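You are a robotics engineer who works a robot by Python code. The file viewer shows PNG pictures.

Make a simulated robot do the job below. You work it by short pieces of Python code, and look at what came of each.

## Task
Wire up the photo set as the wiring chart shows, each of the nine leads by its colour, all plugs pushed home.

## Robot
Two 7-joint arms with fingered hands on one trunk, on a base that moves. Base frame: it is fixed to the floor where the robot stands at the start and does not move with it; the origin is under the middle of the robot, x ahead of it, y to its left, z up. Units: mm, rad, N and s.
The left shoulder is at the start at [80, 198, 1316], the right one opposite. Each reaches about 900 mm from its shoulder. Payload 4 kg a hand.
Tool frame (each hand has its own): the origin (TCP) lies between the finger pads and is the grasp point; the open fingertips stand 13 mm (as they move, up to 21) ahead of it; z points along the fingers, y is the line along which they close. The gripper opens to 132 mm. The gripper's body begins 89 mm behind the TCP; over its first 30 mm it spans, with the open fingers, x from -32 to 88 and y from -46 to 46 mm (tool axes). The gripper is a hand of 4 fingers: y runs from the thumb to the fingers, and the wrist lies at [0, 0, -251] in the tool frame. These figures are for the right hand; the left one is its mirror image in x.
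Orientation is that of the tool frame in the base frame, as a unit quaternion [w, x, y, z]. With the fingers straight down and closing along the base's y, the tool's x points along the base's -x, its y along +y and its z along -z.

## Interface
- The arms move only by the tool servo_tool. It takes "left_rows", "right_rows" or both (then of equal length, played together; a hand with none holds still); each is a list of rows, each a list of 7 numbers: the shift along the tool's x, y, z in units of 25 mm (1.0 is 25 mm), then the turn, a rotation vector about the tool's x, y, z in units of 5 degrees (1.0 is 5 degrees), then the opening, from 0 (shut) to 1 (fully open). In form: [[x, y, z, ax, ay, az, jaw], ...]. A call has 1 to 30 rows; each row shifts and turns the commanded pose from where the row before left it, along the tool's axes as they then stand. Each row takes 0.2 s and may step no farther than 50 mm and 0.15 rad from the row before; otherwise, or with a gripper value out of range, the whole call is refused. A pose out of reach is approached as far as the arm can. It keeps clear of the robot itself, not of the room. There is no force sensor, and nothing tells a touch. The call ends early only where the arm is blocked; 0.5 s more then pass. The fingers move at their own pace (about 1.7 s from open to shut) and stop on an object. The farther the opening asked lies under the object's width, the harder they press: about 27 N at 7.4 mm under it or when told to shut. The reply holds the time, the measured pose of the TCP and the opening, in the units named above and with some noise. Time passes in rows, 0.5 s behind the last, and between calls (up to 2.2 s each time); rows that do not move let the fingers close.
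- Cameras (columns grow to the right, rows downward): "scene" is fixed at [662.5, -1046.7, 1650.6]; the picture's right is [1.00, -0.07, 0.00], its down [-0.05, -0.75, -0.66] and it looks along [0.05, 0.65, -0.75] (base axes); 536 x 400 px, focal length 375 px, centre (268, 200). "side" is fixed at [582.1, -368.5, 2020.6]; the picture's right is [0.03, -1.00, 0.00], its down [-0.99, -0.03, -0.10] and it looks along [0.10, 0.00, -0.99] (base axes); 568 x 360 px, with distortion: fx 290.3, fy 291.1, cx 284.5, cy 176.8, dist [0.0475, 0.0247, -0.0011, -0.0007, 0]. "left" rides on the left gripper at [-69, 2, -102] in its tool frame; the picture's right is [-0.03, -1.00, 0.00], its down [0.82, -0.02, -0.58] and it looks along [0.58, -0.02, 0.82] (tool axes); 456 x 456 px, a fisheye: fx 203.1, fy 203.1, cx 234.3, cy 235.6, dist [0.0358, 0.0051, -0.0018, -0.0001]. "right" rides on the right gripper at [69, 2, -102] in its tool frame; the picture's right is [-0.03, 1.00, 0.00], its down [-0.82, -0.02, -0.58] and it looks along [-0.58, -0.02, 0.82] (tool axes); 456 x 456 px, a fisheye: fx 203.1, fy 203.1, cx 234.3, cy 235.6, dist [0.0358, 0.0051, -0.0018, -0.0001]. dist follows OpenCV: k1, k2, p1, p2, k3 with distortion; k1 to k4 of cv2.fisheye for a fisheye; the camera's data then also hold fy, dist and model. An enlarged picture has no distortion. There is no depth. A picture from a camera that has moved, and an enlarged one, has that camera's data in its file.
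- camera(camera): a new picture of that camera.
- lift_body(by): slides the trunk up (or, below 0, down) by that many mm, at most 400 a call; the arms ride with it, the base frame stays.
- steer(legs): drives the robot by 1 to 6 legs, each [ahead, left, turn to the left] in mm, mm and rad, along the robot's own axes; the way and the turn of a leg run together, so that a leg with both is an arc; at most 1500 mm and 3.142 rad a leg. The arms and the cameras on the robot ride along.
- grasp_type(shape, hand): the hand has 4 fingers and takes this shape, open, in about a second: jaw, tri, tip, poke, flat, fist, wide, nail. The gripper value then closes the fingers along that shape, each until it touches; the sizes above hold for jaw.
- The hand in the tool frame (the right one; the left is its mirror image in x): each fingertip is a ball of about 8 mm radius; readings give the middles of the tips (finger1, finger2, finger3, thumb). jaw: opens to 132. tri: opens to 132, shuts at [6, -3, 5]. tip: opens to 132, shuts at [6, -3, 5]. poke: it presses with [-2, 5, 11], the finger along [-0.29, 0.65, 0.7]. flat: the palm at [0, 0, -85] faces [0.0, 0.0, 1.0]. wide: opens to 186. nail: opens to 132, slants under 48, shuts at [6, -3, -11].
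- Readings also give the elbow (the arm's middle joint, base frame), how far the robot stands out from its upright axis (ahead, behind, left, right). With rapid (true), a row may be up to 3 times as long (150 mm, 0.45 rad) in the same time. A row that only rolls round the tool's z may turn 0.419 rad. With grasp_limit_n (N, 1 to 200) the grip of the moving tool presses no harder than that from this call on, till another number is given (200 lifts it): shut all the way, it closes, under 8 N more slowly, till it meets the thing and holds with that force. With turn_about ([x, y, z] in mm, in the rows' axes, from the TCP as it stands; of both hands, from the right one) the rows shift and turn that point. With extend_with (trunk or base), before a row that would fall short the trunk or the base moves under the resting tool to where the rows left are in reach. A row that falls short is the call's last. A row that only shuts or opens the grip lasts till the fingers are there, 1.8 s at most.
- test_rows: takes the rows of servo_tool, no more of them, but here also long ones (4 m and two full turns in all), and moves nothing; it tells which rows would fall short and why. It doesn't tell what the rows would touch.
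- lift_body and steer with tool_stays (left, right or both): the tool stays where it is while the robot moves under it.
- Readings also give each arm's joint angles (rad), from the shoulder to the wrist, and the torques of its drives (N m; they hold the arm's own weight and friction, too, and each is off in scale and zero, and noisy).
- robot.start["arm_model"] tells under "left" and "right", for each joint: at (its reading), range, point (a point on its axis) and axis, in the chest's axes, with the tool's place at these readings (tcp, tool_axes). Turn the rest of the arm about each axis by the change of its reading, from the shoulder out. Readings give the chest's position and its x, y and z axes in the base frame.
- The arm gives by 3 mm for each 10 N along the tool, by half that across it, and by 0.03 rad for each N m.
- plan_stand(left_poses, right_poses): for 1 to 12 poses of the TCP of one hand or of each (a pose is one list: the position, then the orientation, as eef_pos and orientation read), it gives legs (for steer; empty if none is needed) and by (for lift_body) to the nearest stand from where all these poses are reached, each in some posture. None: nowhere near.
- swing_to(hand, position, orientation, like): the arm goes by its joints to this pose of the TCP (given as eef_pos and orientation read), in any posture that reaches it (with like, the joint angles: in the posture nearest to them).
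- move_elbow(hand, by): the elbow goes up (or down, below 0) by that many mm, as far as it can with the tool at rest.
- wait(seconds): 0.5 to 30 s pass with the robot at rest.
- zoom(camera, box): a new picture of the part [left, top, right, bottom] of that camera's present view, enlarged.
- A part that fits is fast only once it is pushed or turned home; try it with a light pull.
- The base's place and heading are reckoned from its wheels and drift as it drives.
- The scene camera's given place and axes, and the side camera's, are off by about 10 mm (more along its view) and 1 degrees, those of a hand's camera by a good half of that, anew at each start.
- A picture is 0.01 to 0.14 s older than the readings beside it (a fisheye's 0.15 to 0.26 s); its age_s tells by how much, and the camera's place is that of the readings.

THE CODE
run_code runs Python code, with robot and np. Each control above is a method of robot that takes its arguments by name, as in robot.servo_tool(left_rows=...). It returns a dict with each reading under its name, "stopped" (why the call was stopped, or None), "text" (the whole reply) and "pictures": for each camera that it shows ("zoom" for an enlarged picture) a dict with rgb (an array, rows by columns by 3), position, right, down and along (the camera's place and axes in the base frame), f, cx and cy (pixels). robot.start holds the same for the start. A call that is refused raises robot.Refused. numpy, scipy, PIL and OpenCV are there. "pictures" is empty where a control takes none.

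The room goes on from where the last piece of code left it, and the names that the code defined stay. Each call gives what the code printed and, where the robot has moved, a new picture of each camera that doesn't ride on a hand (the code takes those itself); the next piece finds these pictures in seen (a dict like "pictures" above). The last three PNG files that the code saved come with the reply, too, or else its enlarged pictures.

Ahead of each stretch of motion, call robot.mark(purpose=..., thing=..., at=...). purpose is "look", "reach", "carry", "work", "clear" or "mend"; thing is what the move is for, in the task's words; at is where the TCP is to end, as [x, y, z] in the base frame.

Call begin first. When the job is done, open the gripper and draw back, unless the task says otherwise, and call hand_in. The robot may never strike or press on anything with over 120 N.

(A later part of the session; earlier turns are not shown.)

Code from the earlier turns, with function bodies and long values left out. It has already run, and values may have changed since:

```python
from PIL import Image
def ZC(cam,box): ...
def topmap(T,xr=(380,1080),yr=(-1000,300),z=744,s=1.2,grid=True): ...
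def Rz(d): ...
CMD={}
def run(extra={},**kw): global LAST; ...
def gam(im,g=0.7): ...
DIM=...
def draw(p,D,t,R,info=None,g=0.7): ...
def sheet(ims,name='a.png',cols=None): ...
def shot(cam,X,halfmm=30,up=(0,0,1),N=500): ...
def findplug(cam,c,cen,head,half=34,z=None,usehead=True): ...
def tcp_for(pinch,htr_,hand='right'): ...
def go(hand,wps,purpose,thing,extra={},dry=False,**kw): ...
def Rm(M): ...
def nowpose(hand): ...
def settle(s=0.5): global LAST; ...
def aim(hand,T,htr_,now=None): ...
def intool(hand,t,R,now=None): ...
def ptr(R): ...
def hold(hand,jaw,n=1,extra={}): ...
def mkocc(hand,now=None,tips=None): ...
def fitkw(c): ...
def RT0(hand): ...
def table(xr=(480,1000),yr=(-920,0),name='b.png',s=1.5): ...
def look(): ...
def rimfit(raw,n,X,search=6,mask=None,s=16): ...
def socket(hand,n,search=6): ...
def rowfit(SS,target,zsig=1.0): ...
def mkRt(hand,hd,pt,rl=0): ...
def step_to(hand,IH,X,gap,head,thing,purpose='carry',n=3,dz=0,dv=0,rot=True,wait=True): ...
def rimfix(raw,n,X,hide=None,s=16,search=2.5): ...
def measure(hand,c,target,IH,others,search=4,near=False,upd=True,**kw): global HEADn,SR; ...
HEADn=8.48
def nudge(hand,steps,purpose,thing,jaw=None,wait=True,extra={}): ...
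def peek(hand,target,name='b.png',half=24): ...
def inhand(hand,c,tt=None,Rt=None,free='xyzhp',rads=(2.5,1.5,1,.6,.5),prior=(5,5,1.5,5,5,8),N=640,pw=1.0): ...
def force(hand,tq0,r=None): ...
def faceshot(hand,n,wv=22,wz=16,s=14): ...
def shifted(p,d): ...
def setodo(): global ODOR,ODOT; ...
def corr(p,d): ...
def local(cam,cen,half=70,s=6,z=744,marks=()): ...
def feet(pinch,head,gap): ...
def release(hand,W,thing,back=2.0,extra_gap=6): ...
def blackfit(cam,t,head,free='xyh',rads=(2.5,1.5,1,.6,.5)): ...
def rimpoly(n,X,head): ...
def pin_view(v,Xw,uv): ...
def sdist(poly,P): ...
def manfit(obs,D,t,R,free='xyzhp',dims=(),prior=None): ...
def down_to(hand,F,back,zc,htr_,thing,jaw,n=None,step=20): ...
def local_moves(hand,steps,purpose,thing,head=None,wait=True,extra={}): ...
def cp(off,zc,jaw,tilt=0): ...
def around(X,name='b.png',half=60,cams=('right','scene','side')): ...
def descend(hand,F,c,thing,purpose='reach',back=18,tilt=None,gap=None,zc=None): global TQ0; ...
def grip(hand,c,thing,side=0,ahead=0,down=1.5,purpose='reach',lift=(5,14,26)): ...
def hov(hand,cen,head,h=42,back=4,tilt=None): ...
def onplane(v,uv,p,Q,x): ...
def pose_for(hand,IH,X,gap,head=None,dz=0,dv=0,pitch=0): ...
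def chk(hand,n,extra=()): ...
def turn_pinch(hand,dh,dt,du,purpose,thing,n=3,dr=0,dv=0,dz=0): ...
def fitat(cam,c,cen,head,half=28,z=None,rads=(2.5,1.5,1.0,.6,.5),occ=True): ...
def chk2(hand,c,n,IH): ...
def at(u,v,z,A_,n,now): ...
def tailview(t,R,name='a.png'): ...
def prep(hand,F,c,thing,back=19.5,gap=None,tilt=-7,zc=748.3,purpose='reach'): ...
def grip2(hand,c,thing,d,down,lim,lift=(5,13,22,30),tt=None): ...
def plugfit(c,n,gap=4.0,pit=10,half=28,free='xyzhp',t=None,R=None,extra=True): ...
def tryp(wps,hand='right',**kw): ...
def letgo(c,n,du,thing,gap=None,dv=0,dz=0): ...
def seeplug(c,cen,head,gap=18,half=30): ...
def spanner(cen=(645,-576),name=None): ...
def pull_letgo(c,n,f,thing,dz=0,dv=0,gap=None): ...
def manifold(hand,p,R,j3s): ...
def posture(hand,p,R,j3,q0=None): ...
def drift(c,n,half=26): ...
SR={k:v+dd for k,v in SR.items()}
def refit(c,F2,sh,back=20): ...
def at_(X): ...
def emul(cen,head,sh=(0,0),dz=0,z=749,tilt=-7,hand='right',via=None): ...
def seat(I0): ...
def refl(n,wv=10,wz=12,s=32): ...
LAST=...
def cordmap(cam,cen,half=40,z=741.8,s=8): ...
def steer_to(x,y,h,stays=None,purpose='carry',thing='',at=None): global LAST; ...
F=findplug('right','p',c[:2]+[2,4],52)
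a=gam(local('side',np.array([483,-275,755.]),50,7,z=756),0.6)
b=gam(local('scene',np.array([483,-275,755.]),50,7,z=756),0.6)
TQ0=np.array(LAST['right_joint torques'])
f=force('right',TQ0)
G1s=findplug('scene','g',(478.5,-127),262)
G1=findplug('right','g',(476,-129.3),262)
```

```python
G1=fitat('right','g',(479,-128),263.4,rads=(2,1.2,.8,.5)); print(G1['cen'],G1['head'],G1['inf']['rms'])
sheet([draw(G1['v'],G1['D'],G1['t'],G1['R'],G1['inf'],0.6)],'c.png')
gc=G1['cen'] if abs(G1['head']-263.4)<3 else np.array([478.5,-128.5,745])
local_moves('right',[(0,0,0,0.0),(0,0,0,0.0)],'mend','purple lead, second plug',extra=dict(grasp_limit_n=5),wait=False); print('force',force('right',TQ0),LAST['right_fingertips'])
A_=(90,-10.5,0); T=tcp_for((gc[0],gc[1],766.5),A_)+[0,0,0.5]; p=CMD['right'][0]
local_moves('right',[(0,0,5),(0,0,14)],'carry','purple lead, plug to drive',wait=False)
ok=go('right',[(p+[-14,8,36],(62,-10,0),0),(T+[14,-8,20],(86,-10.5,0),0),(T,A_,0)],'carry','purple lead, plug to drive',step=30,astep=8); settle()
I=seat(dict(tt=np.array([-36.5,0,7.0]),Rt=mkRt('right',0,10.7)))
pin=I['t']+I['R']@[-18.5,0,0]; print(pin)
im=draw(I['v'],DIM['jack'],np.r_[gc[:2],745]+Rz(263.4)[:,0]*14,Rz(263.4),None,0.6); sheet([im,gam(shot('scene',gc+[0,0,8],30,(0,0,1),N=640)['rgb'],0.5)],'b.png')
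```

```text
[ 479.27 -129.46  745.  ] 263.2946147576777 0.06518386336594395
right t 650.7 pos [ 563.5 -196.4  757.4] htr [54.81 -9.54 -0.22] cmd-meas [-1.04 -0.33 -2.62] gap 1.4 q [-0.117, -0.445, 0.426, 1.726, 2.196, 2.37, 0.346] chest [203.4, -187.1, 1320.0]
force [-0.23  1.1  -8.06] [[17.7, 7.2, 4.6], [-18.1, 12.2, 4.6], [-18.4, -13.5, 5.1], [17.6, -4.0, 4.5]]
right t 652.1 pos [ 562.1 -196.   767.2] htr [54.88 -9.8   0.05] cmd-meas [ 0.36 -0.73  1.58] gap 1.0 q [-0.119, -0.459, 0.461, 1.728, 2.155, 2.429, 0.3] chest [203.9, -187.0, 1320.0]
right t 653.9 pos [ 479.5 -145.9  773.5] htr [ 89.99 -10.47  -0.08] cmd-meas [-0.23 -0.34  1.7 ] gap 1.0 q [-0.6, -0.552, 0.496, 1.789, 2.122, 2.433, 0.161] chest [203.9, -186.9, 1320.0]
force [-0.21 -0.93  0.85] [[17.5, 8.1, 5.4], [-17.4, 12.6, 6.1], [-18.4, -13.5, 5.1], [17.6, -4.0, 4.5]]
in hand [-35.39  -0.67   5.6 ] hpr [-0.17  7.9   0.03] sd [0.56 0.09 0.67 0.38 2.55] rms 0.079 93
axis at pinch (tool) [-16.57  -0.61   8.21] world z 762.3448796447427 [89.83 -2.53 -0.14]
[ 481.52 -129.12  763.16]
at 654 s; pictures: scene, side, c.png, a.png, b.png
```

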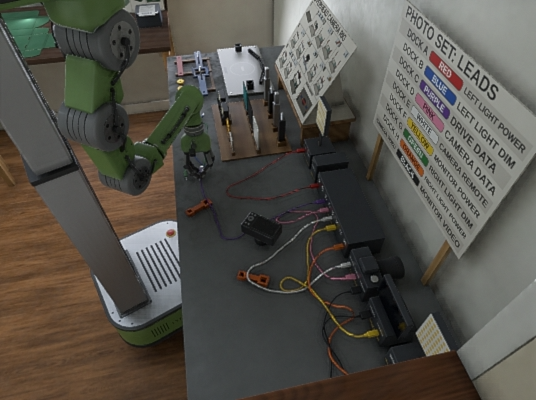

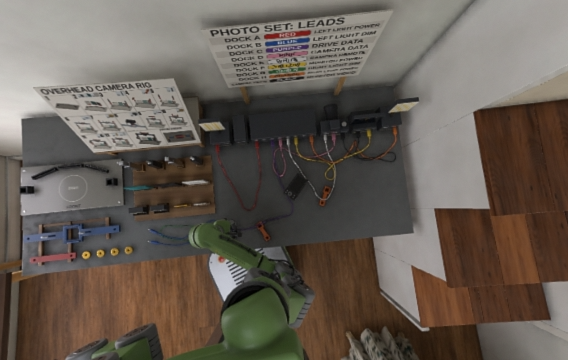

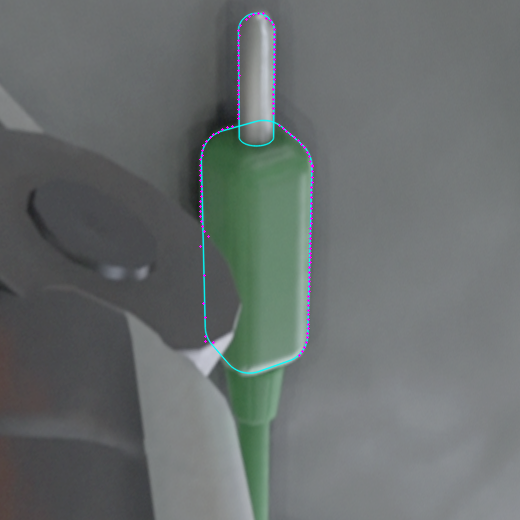

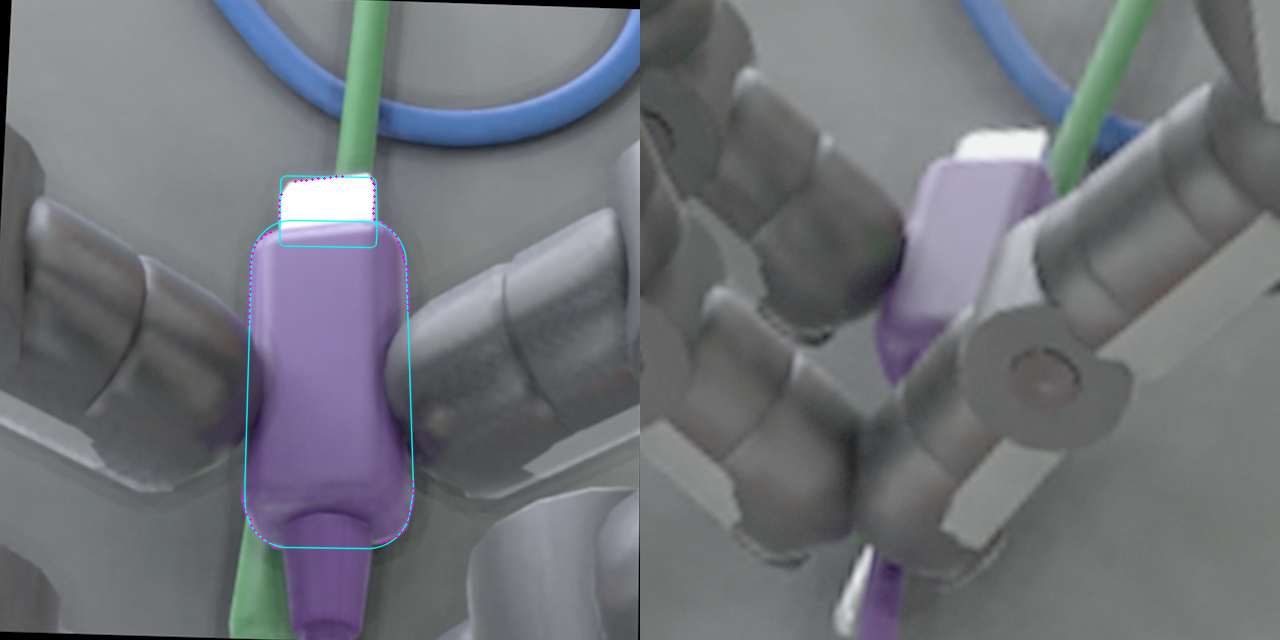

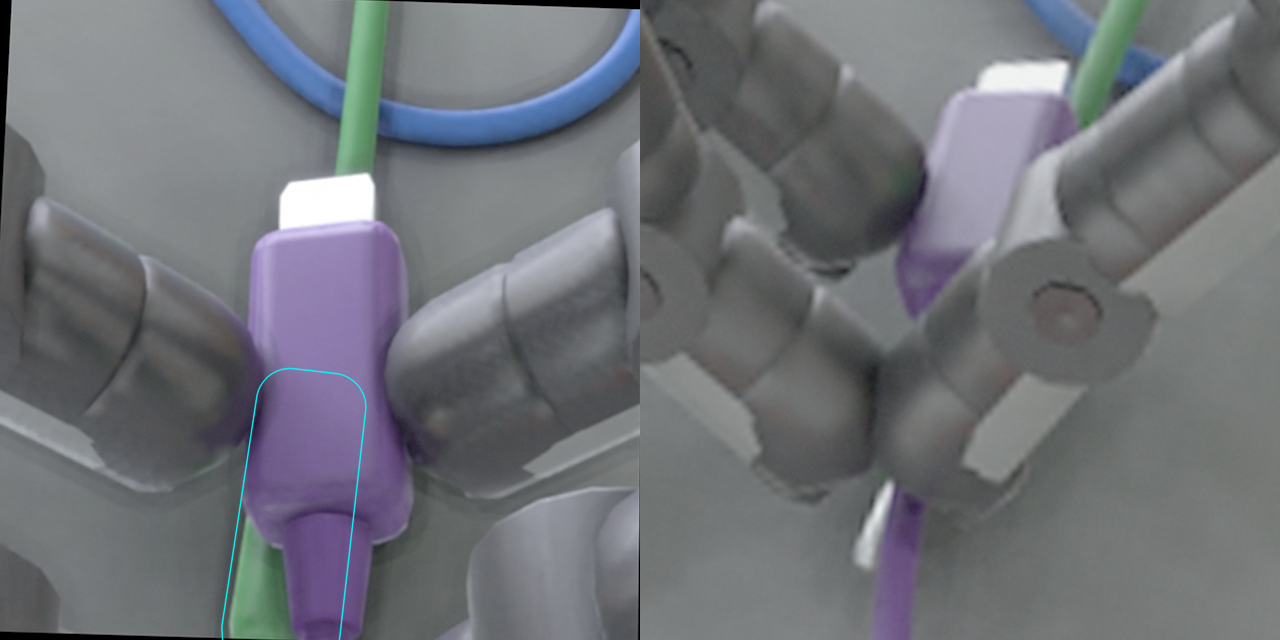

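```python
TQ0=np.array(LAST['right_joint torques'])
local_moves('right',[(-0.2,0,-4),(-0.3,0,-7.5),(-0.3,0,-10),(-0.3,0,-12)],'work','purple lead, second plug: seat it in the fingers',head=0)
def seat(I0,r0=True):
    print('force',force('right',TQ0),LAST['right_fingertips'])
    I=inhand('right','p',I0['tt'],I0['Rt'],free='xyzhpr',rads=(2,1.2,.7,.5,.4),prior=(5,5,3,5,4,15),pw=0.01)
    pz=I['tt']+I['Rt']@[-19,0,0]; print('axis at pinch (tool)',pz,'world z',I['t'][2],ptr(I['R']))
    sheet([draw(I['v'],I['D'],I['t'],I['R'],I['inf'],0.6),gam(shot('scene',I['t']+I['R']@[-20,0,0],30,(0,0,1),N=640)['rgb'],0.5)],'a.png'); return I
I1=seat(I)
```

```text
right t 656.0 pos [ 480.4 -144.6  761.2] htr [ 89.9  -10.22  -0.17] cmd-meas [-1.43 -1.64  2.  ] gap 0.9 q [-0.597, -0.532, 0.456, 1.782, 2.166, 2.372, 0.204] chest [203.6, -187.3, 1320.0]
force [ 0.02  2.61 -8.49] [[17.5, 8.1, 5.4], [-18.0, 10.5, 3.4], [-18.1, -12.0, 5.0], [17.6, -4.0, 4.5]]
in hand [-34.85   0.12   2.15] hpr [0.17 9.67 0.55] sd [0.52 0.12 0.59 0.48 2.35 3.42] rms 0.056 92
axis at pinch (tool) [-16.12   0.07   5.34] world z 754.9583415060199 [90.21 -0.61  0.41]
at 656 s; pictures: scene, side, a.png
```

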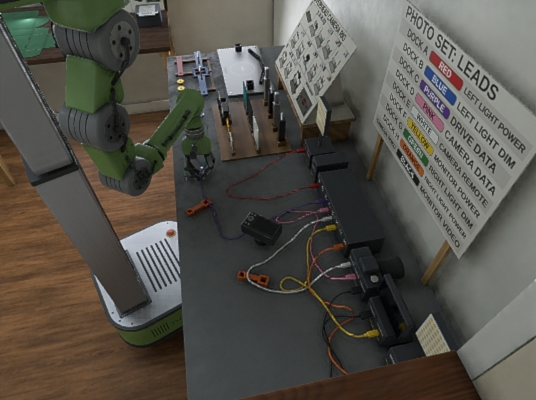

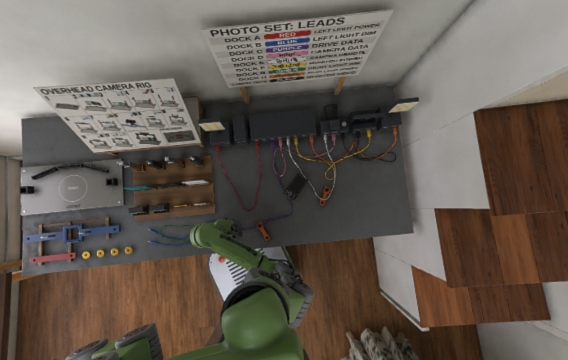

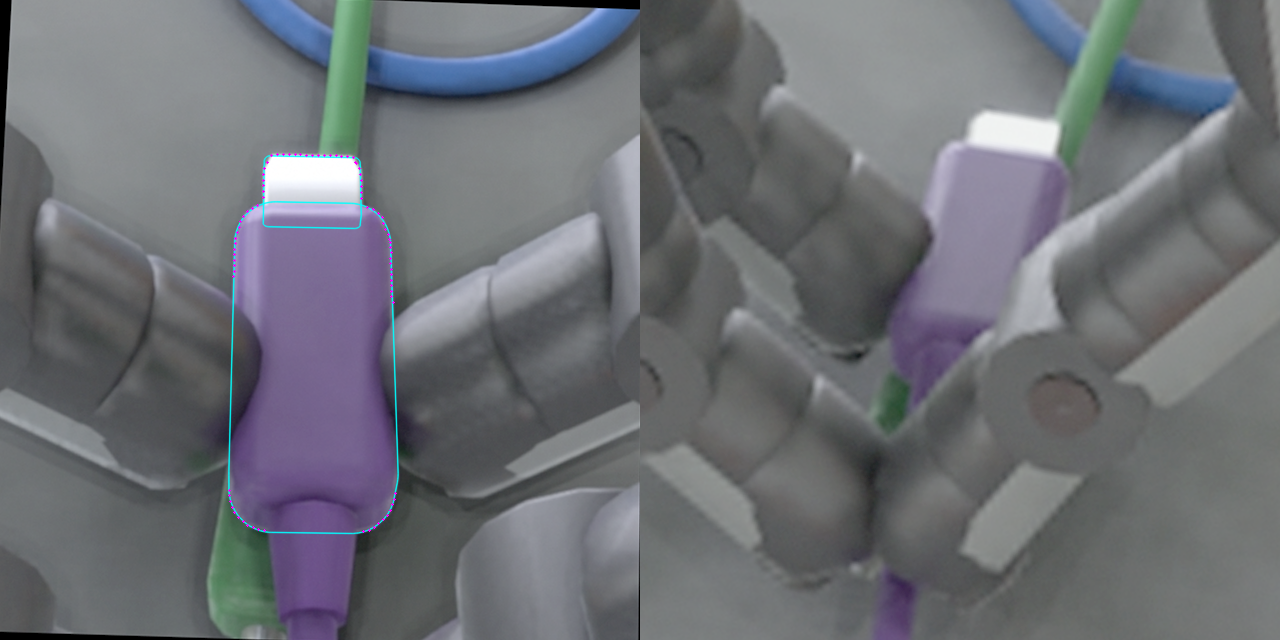

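```python
local_moves('right',[(0,0,0.5),(0,0,1.0),(0,0,1.5)],'work','purple lead, second plug: seat it in the fingers',extra=dict(grasp_limit_n=19),wait=False); print(LAST['right_fingertips'])
local_moves('right',[(0,0,5),(0,0,13),(0,-3,24)],'carry','purple lead, plug to drive',wait=False)
IH=seat(I1)
T,A_=pose_for('right',IH,SR['drive']+[0,-2,0],22); print(T,A_)
wps=[((530,-160,815),(72,-10,0),0),((660,-178,820),(32,-10,0),0),(T+[-14,-2,14],A_,0),(T,A_,0)]
ok=go('right',wps,'carry','purple lead, plug to drive',step=35); settle()
I=measure('right','p','drive',IH,['l_dim','B'],search=8,rads=(1.2,.7,.5,.4),prior=(5,5,1,5,2,4),pw=0.01)
```

```text
right t 656.9 pos [ 480.5 -145.2  761.2] htr [ 89.91 -10.3   -0.09] cmd-meas [-1.53 -1.04  3.5 ] gap 0.5 q [-0.595, -0.534, 0.459, 1.782, 2.164, 2.375, 0.199] chest [203.7, -186.9, 1320.0]
[[18.1, 7.1, 3.9], [-17.7, 10.2, 4.3], [-17.7, -11.0, 4.1], [18.4, -3.3, 3.9]]
right t 657.9 pos [ 482.2 -146.1  785.7] htr [ 89.91 -10.3   -0.09] cmd-meas [-0.23 -0.14  3.  ] gap 0.5 q [-0.588, -0.572, 0.543, 1.796, 2.077, 2.492, 0.101] chest [203.7, -187.0, 1320.0]
force [ 0.85  1.19 -3.05] [[18.1, 7.1, 3.9], [-17.7, 10.2, 4.3], [-18.3, -10.8, 4.8], [18.4, -3.3, 3.9]]
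in hand [-35.39   0.06   2.33] hpr [ 0.06 11.04  0.54] sd [0.55 0.13 0.64 0.52 2.66 3.62] rms 0.039 85
axis at pinch (tool) [-16.74   0.04   5.97] world z 776.5695654891543 [90.11  0.69  0.42]
[ 793.3  -173.42  784.07] [  8.28 -11.04  -0.56]
right t 661.2 pos [ 794.1 -170.6  783.4] htr [  8.11 -10.87  -0.73] cmd-meas [-0.8  -2.82  0.67] gap 0.5 q [0.188, 0.417, 0.145, 1.077, 2.318, 2.307, 0.913] chest [205.7, -186.6, 1322.8]
in hand [-35.56   0.04   2.57] hpr [-0.06 11.01  0.57] sd [0.38 0.08 0.5  0.39 1.72] rms 0.036 86
[('drive', 0.92, [10.9, 5.18])]
row [ 854.14 -167.65  775.  ] head 8.45 roll 0.0 sd [0.9  0.06 1.   1.   0.2 ] res [0.0]
socket-tip (u,v,z) [20.03 -6.09  1.68] plug hpr [-0.17  0.15 -0.34] hand [  8.17 -10.86  -0.91]
at 662 s; pictures: scene, side, a.png
```

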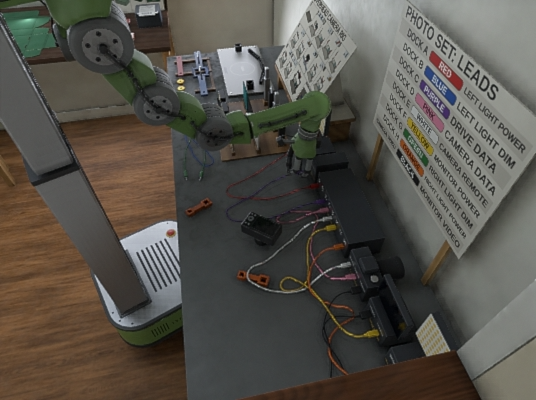

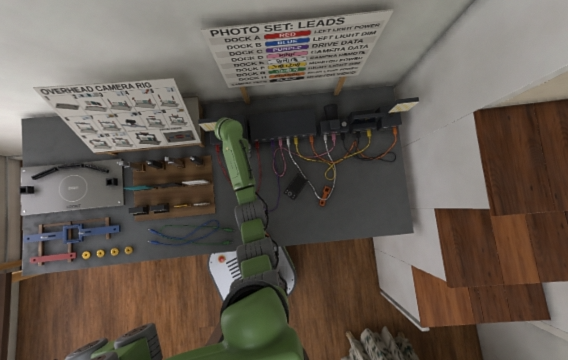

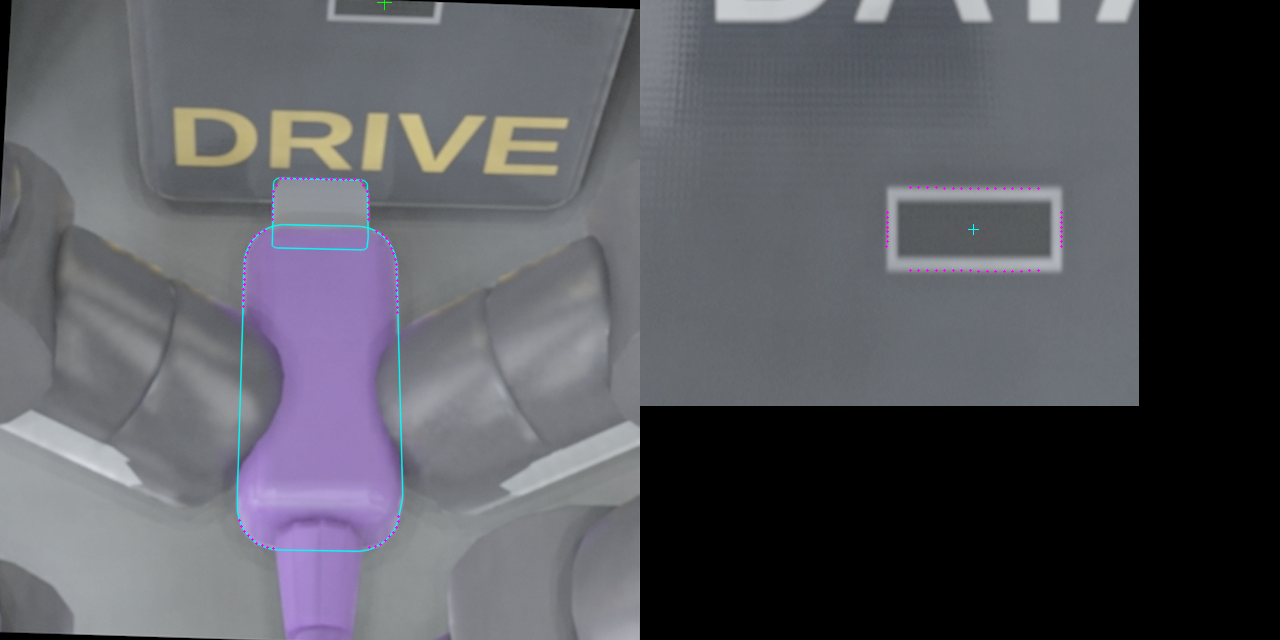

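```python
step_to('right',I,SR['drive'],4,HEADn-0.2,'purple lead, plug to drive',dz=-0.3)
I=measure('right','p','drive',I,['l_dim','B'],near=True,rads=(1.2,.7,.5,.4),prior=(5,5,1,5,2,4),pw=0.01)
sheet(list(refl('drive')),'b.png')
```

```text
moved by [16.77 -3.68  1.49] to htr [  8.31 -11.19  -0.22]
in hand [-35.55   0.09   2.52] hpr [-0.04 11.16  0.56] sd [0.38 0.09 0.51 0.41 1.74] rms 0.038 88
[('drive', 1, [10.74, 5.11])]
row [ 854.43 -167.37  775.  ] head 8.45 roll 0.0 sd [0.74 0.09 1.   1.   0.2 ] res [0.0]
socket-tip (u,v,z) [ 4.94 -0.06  0.06] plug hpr [-0.19 -0.23  0.29] hand [  8.25 -11.39  -0.27]
ray dz/du -1.3483070324388848
at 664 s; pictures: scene, side, a.png, b.png
```

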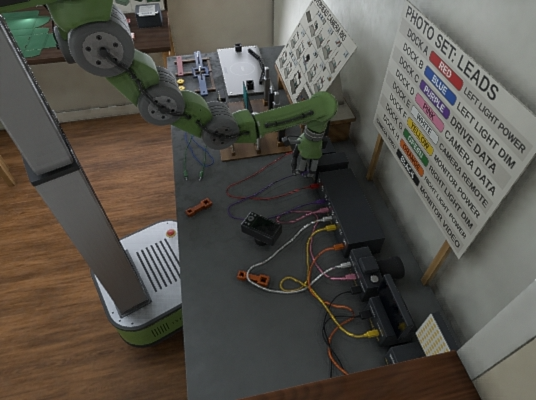

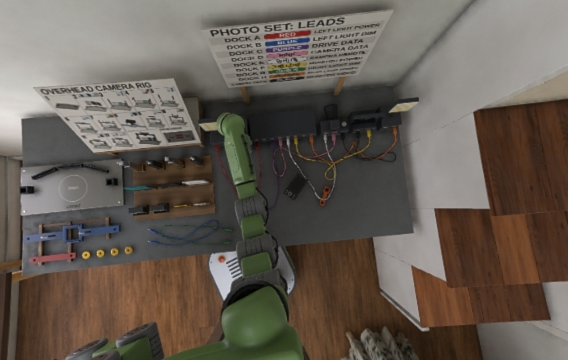

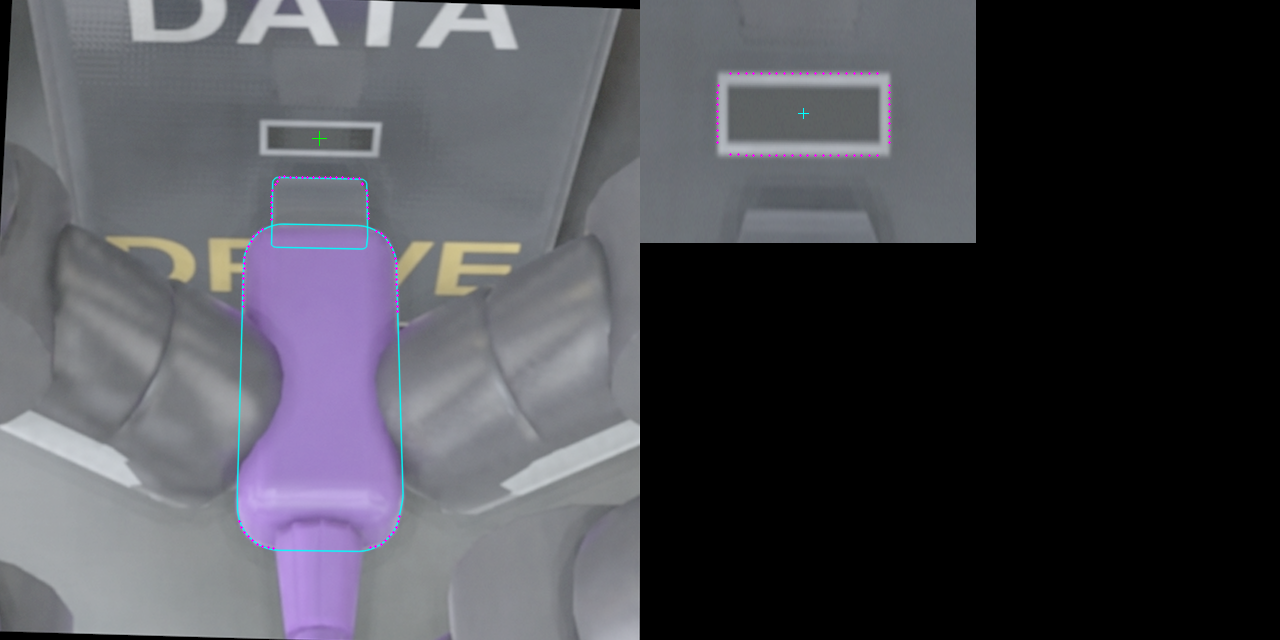

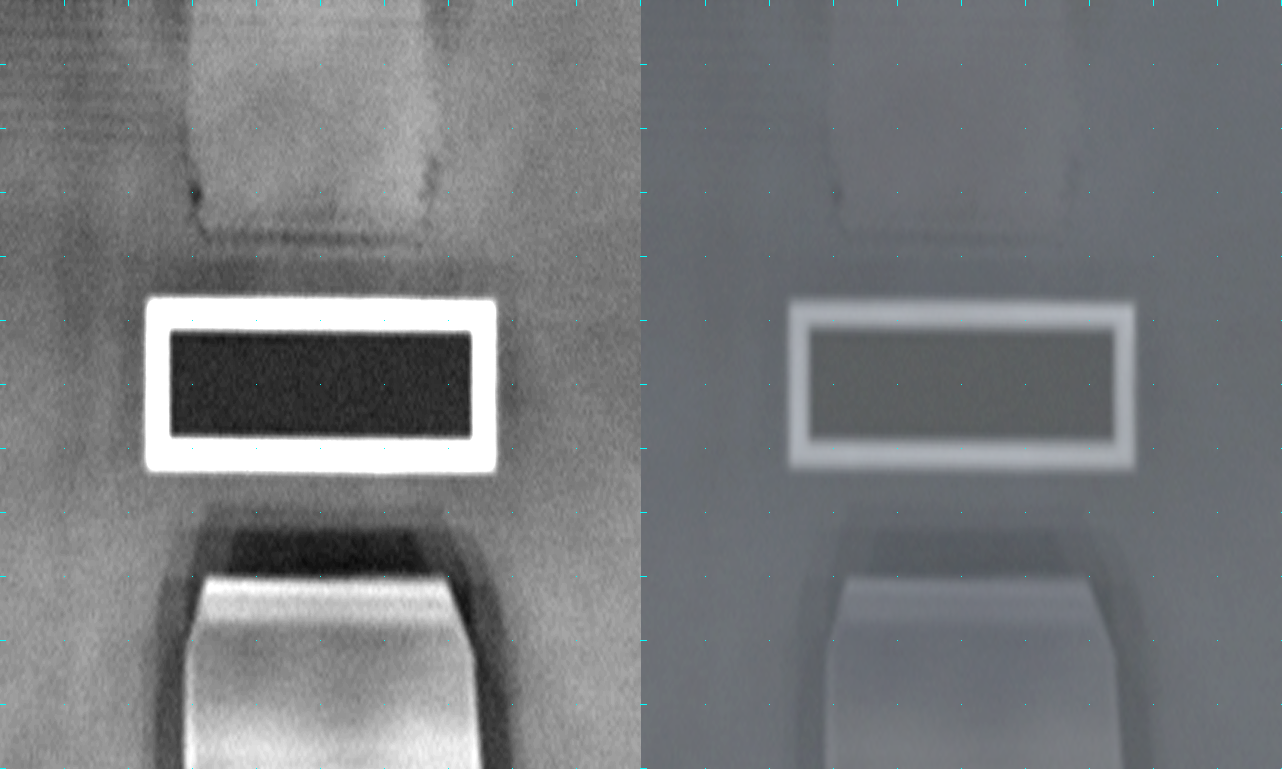

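```python
TQ0=np.array(LAST['right_joint torques'])
nudge('right',[(1.8,0,0.8),(4.2,0,0.85),(6.5,0,0.9),(8.6,0,1.0)],'work','purple lead, plug into drive')
I2=chk2('right','p','drive',I)
```

```text
right t 665.5 pos [ 817.2 -174.8  785.3] htr [  8.16 -11.4   -0.22] cmd-meas [ 1.38 -1.05  1.25] gap 0.5 q [0.215, 0.525, 0.098, 0.988, 2.344, 2.278, 0.906] chest [205.6, -186.1, 1317.2]
torq [-0.17, 19.09, 12.97, 5.28, -0.04, -0.54, -0.14] tips [[18.1, 7.1, 3.9], [-17.7, 10.2, 4.3], [-18.3, -10.8, 4.8], [18.4, -3.3, 3.9]]
force [6.36 0.64 0.15]
in hand [-34.85  -0.04   2.61] hpr [-0.4  10.51  0.63] sd [0.56 0.08 0.61 0.37 2.79] rms 0.034 84
socket-body [ 5.73  1.56 -1.53] plug hpr [-0.58 -1.01  0.31]
at 666 s; pictures: scene, side, a.png
```

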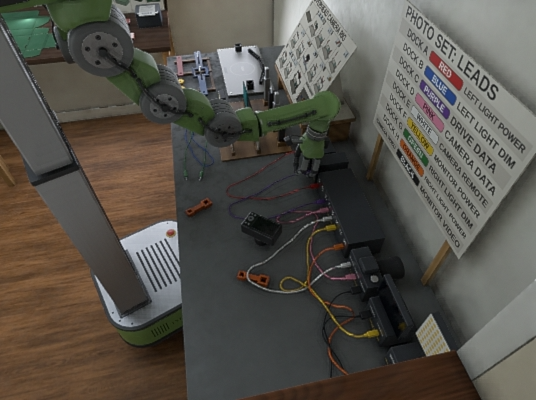

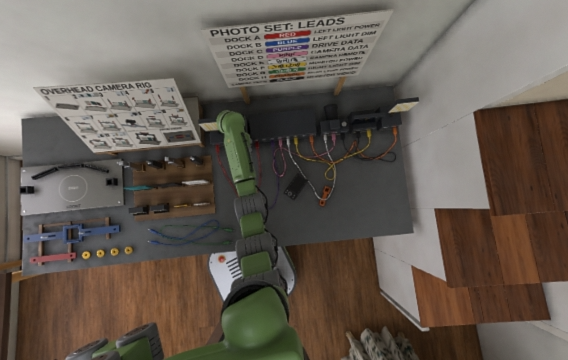

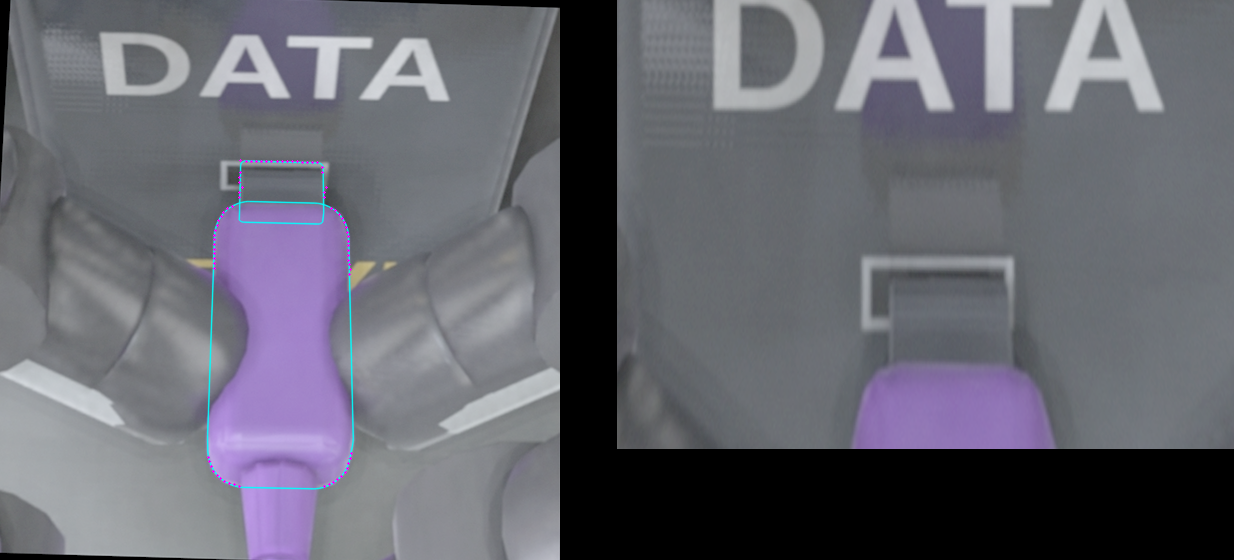

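```python
nudge('right',[(0.3,0.9,0.1),(2.5,1.0,0.3),(5,1.0,0.5),(7.4,1.0,0.7)],'work','purple lead, plug home in drive')
I2=chk2('right','p','drive',I2)
```

```text
right t 667.2 pos [ 822.7 -172.9  785.4] htr [  8.05 -11.53  -0.23] cmd-meas [ 3.05 -0.87  1.85] gap 0.5 q [0.216, 0.564, 0.077, 0.949, 2.365, 2.246, 0.925] chest [204.9, -186.2, 1317.2]
torq [-0.35, 20.4, 14.65, 6.06, -0.37, -1.2, -0.02] tips [[18.1, 7.1, 3.9], [-17.7, 10.2, 4.3], [-18.3, -10.8, 4.8], [18.4, -3.3, 3.9]]
force [ 9.67  0.32 -0.22]
in hand [-34.4    0.06   2.37] hpr [-0.1  10.97  0.57] sd [0.54 0.09 0.59 0.35 2.84] rms 0.04 59
socket-body [ 1.14  0.73 -0.85] plug hpr [-0.41 -0.71  0.21]
at 667 s; pictures: scene, side, a.png
```

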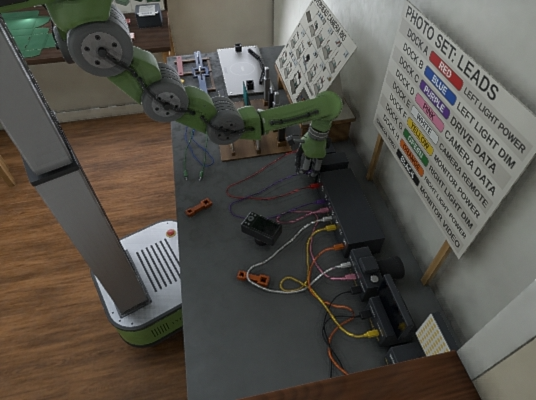

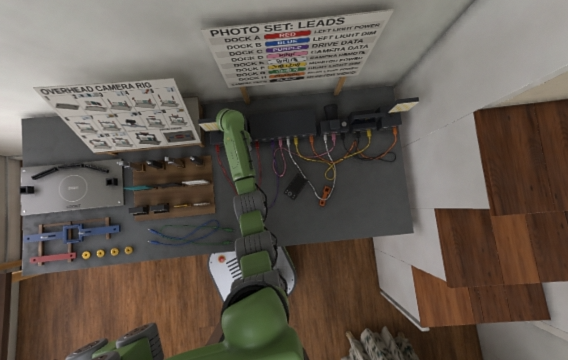

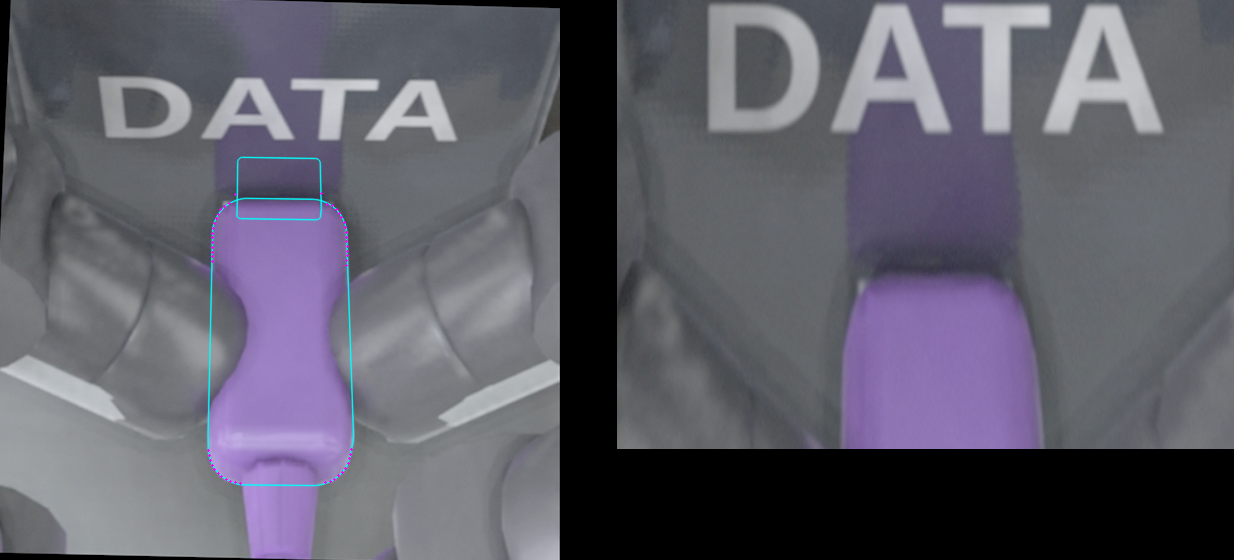

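```python
nudge('right',[(1.6,0,0.1),(3.2,0,0.2)],'work','purple lead, plug home in drive'); f=force('right',TQ0); print(f)
imA=faceshot('right','drive'); sheet([imA],'b.png')
pull_letgo('p','drive',f[0]+1,'purple lead, plug in drive',dz=-0.6,gap=17)
```

```text
right t 668.3 pos [ 823.1 -172.4  785.2] htr [  7.82 -11.76  -0.23] cmd-meas [ 5.82 -0.9   2.25] gap 0.5 q [0.215, 0.574, 0.07, 0.939, 2.37, 2.238, 0.937] chest [202.5, -187.7, 1316.3]
torq [-0.22, 23.32, 15.43, 7.7, -0.1, -1.94, -0.28] tips [[18.1, 7.1, 3.9], [-17.7, 10.2, 4.3], [-17.6, -12.4, 5.3], [18.4, -3.3, 3.9]]
[14.94  1.87 -0.92]
right t 669.8 pos [ 821.6 -173.8  785.4] htr [  8.03 -11.18  -0.37] cmd-meas [-2.96 -1.03  1.45] gap 0.5 q [0.213, 0.527, 0.099, 0.99, 2.346, 2.272, 0.911] chest [206.5, -186.1, 1315.8]
torq [-1.07, 14.35, 9.82, 3.89, 0.61, 1.55, -0.06] tips [[18.1, 7.1, 3.9], [-17.7, 10.2, 4.3], [-18.5, -12.4, 4.9], [18.4, -3.3, 3.9]]
pull [-4.92  1.18  4.31]
right t 671.9 pos [ 822.  -172.3  786.6] htr [  8.14 -11.18  -0.36] cmd-meas [-0.5  -2.1   0.25] gap 17.1 q [0.213, 0.539, 0.093, 0.976, 2.353, 2.265, 0.916] chest [206.4, -186.5, 1316.3]
torq [-0.48, 15.86, 10.97, 4.15, -0.02, 0.48, -0.11] tips [[18.0, 15.6, 5.2], [-18.0, 17.0, 5.0], [-17.5, -15.7, 5.3], [16.8, -17.0, 5.7]]
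force [-0.01 -0.14  1.62]
at 672 s; pictures: scene, side, b.png, a.png
```

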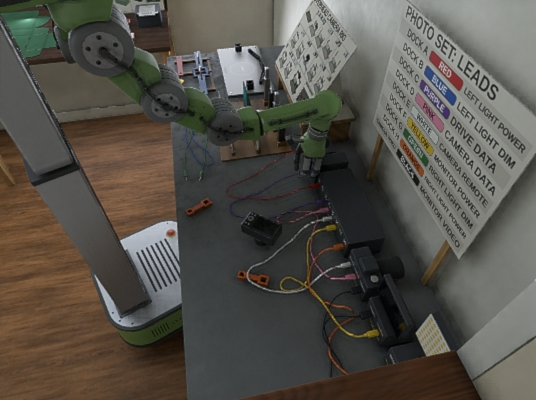

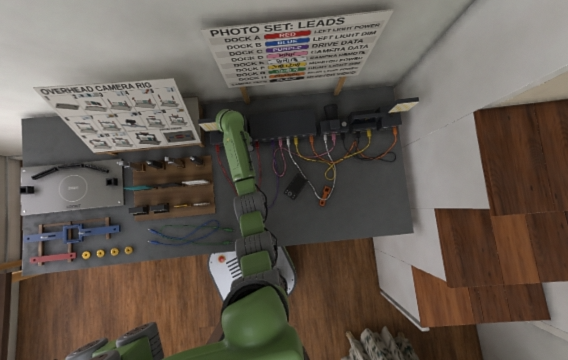

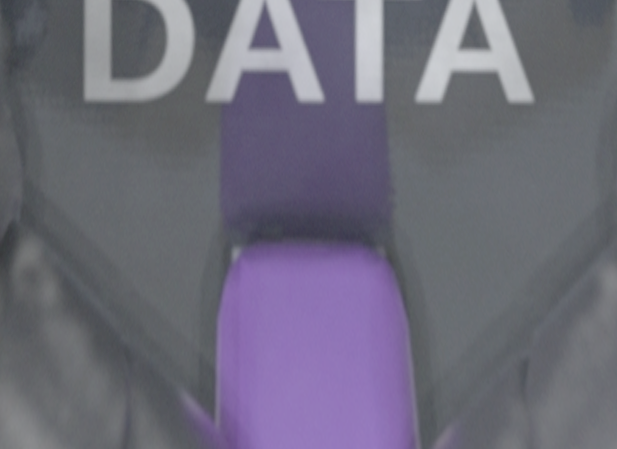

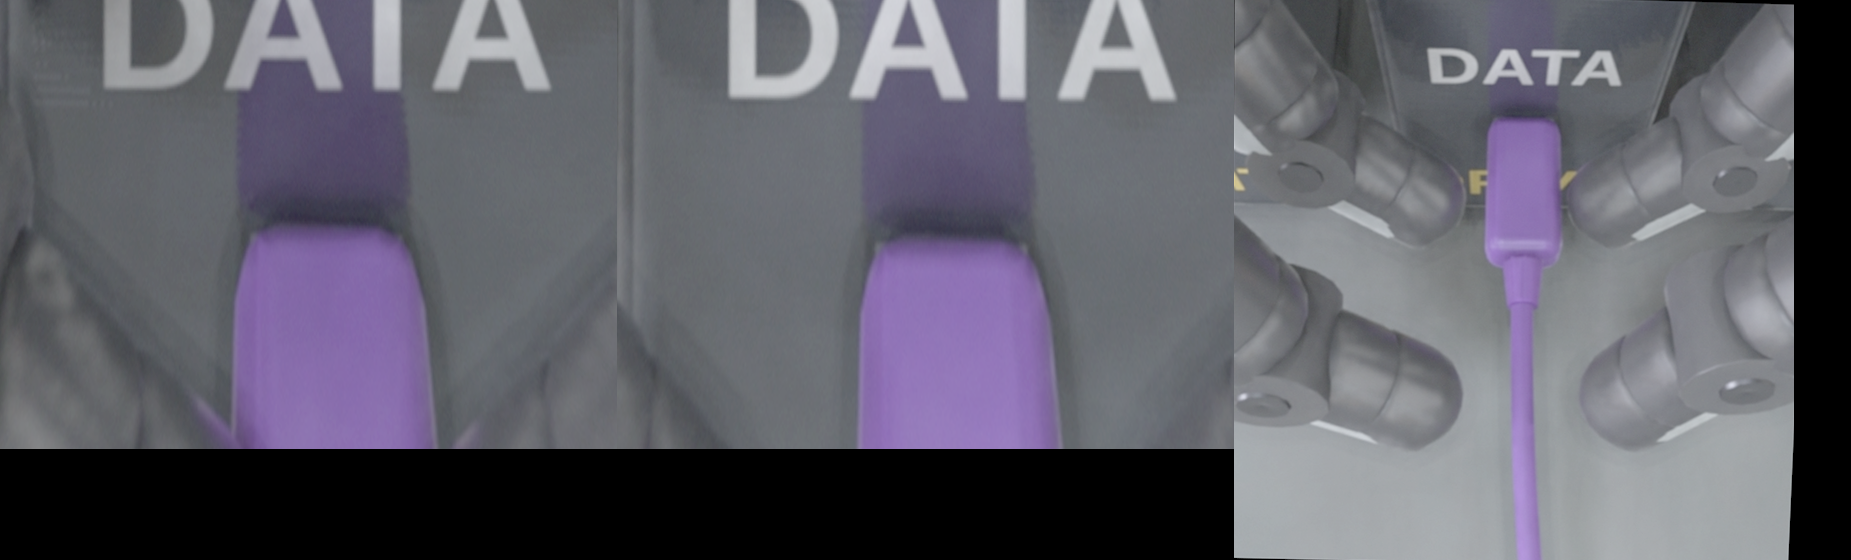

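```python
Fb=findplug('side','b',(460,193),67); print(Fb['cen'],Fb['head'],Fb['inf']['rms'])
p,R,j=CMD['right']; M=Rz(HEADn)
T,A_=hov('right',Fb['cen']+[1,-1,0],Fb['head'],h=40,tilt=-9)
robot.mark(purpose='clear',thing='purple lead, plug in drive',at=[float(x) for x in p+M@[-4,0,33]])
run(right=[(p+M@[-1,0,14],R,j),(p+M@[-4,0,33],R,j)])
wps=[((770,-180,835),(13,-10,0),18/132),((580,-175,835),(40,-9,0),18/132),((462,-90,830),(60,-9,0),18/132),((445,60,822),A_,18/132),(T+[-2,-14,10],A_,18/132),(T,A_,18/132)]
ok=go('right',wps,'reach','blue lead, first plug',step=45); settle()
F=seeplug('b',Fb['cen'],Fb['head'],gap=18)
```

```text
[458.2  192.11 745.  ] 69.57626071908959 0.06883163187844266
right t 676.9 pos [454.1 174.5 794. ] htr [69.48 -8.88 -0.12] cmd-meas [-2.22 -3.07  1.75] gap 17.1 q [-0.874, 0.635, 0.024, 0.939, 2.403, 2.18, 0.986] chest [204.1, -185.4, 1316.6]
[459.31 188.97 745.  ] 69.83314277646997 0.08453690055059508
at 677 s; pictures: scene, side, a.png
```

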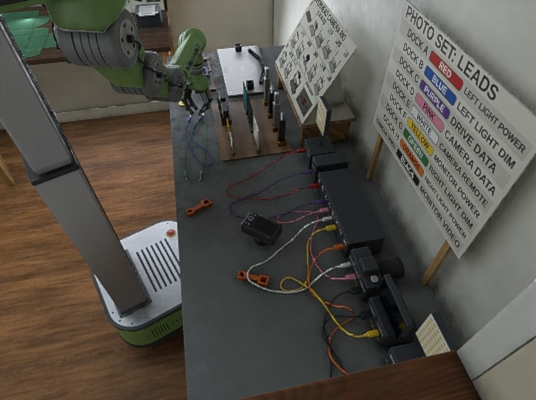

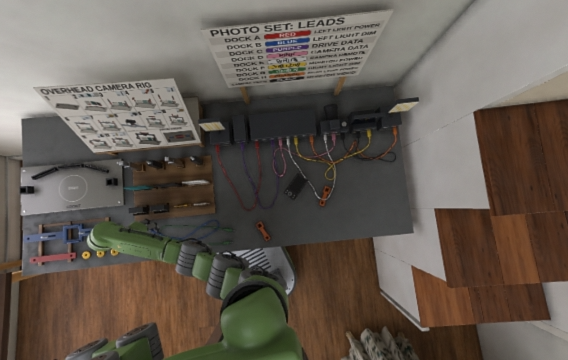

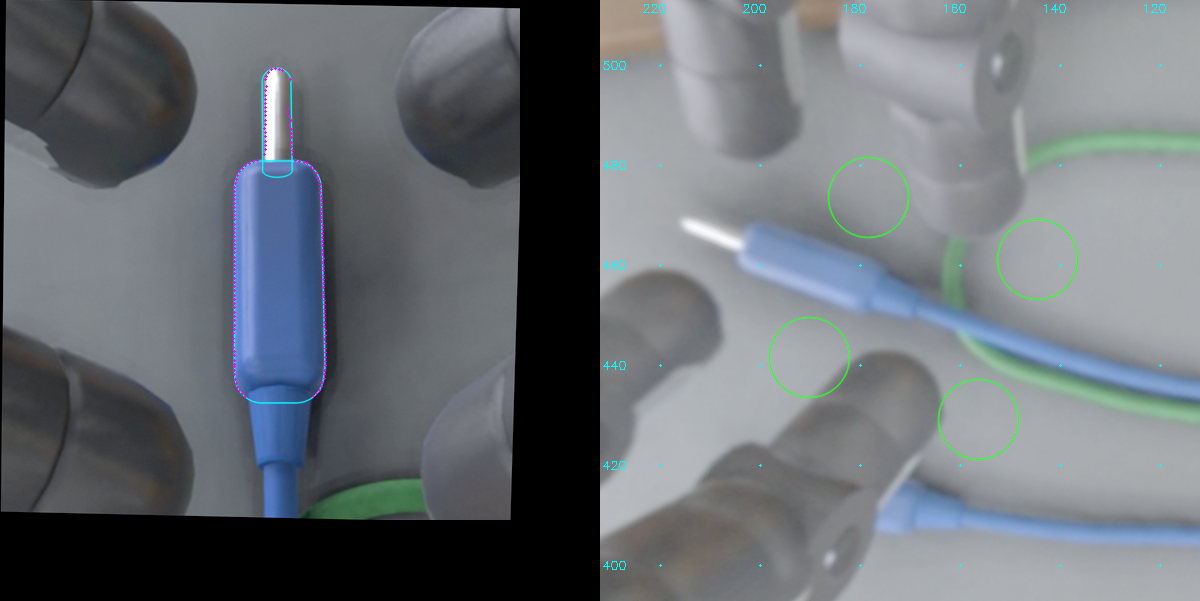

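```python
import inspect
import linecache
T=[]
for x0 in (60,130,195,265,330):
    for y0 in (100,145,190,235): T.append(ZC('side',[x0,y0,x0+85,y0+54]))
Image.fromarray(topmap(T,(330,1000),(-900,300),744,1.4)).save('b.png')
```

```text
at 677 s; pictures: b.png
```

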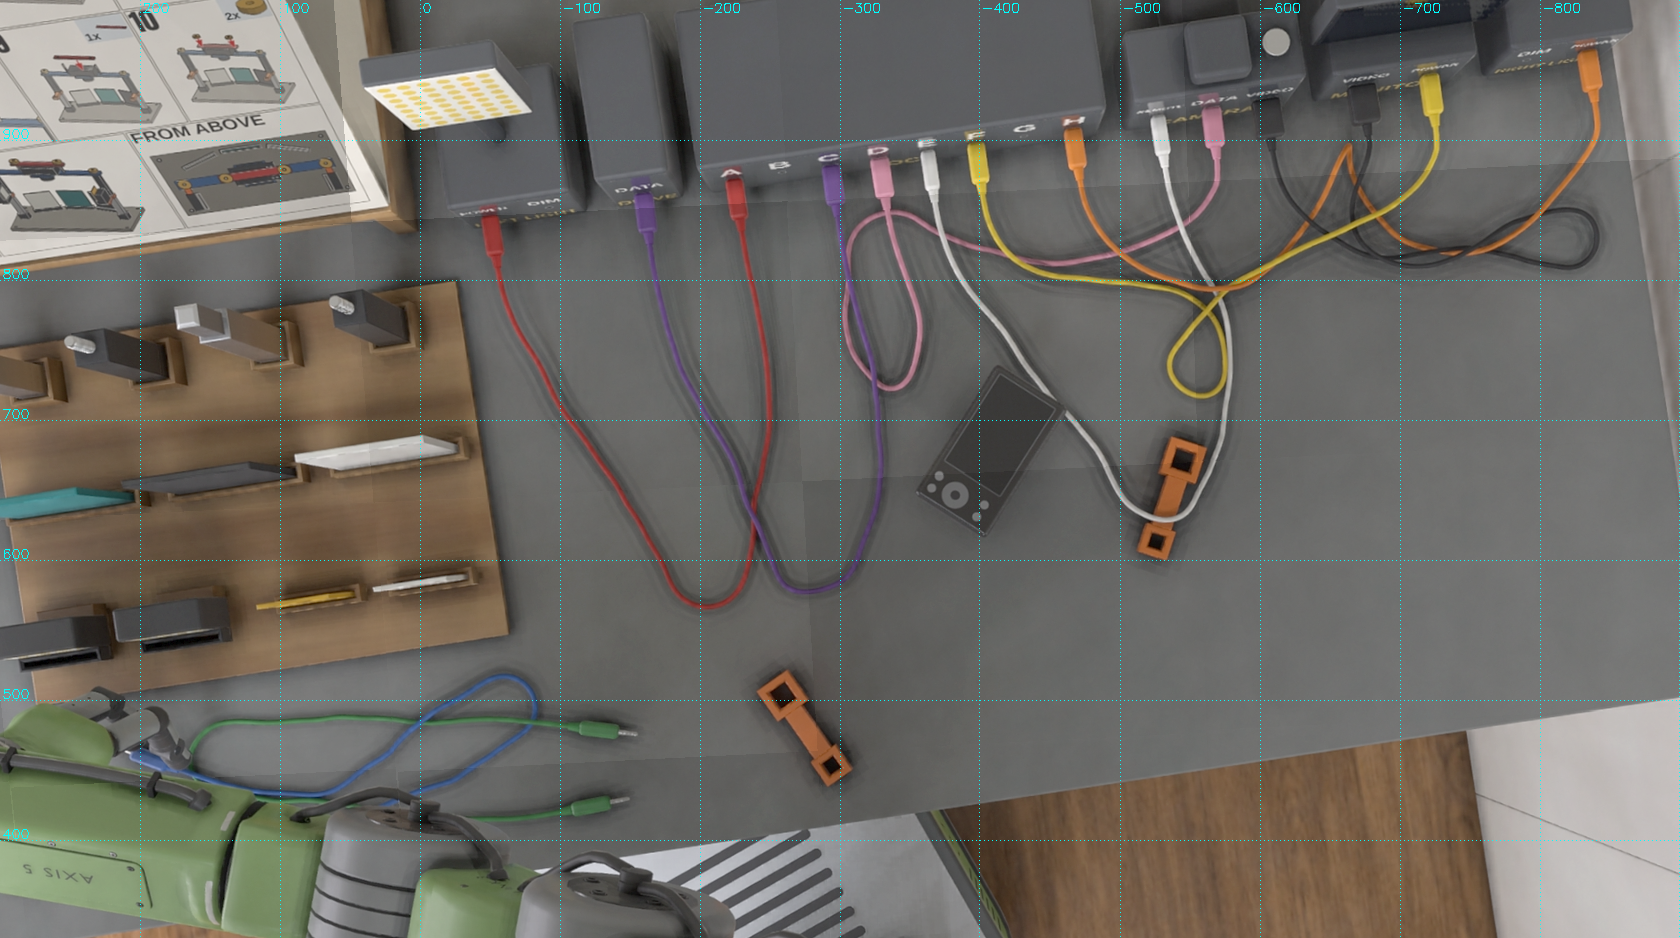

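```python
F2,d=prep('right',F,'b','blue lead, first plug',gap=18,back=20,tilt=-8,zc=749.3)
```

```text
right t 678.6 pos [449.4 168.1 757.2] htr [69.59 -8.02  0.12] cmd-meas [-1.   -2.59  1.15] gap 17.1 q [-0.88, 0.635, -0.033, 0.902, 2.503, 2.011, 1.082] chest [204.1, -185.2, 1316.6]
force [-0.35  0.8  -2.27]
to go (ahead,left,up) [ 1.42 -0.98 -6.2 ] head 0.3572356880294194 [[18.0, 15.6, 5.2], [-18.0, 17.0, 5.0], [-17.8, -16.9, 4.9], [16.8, -17.0, 5.7]]
at 679 s; pictures: scene, side, a.png
```

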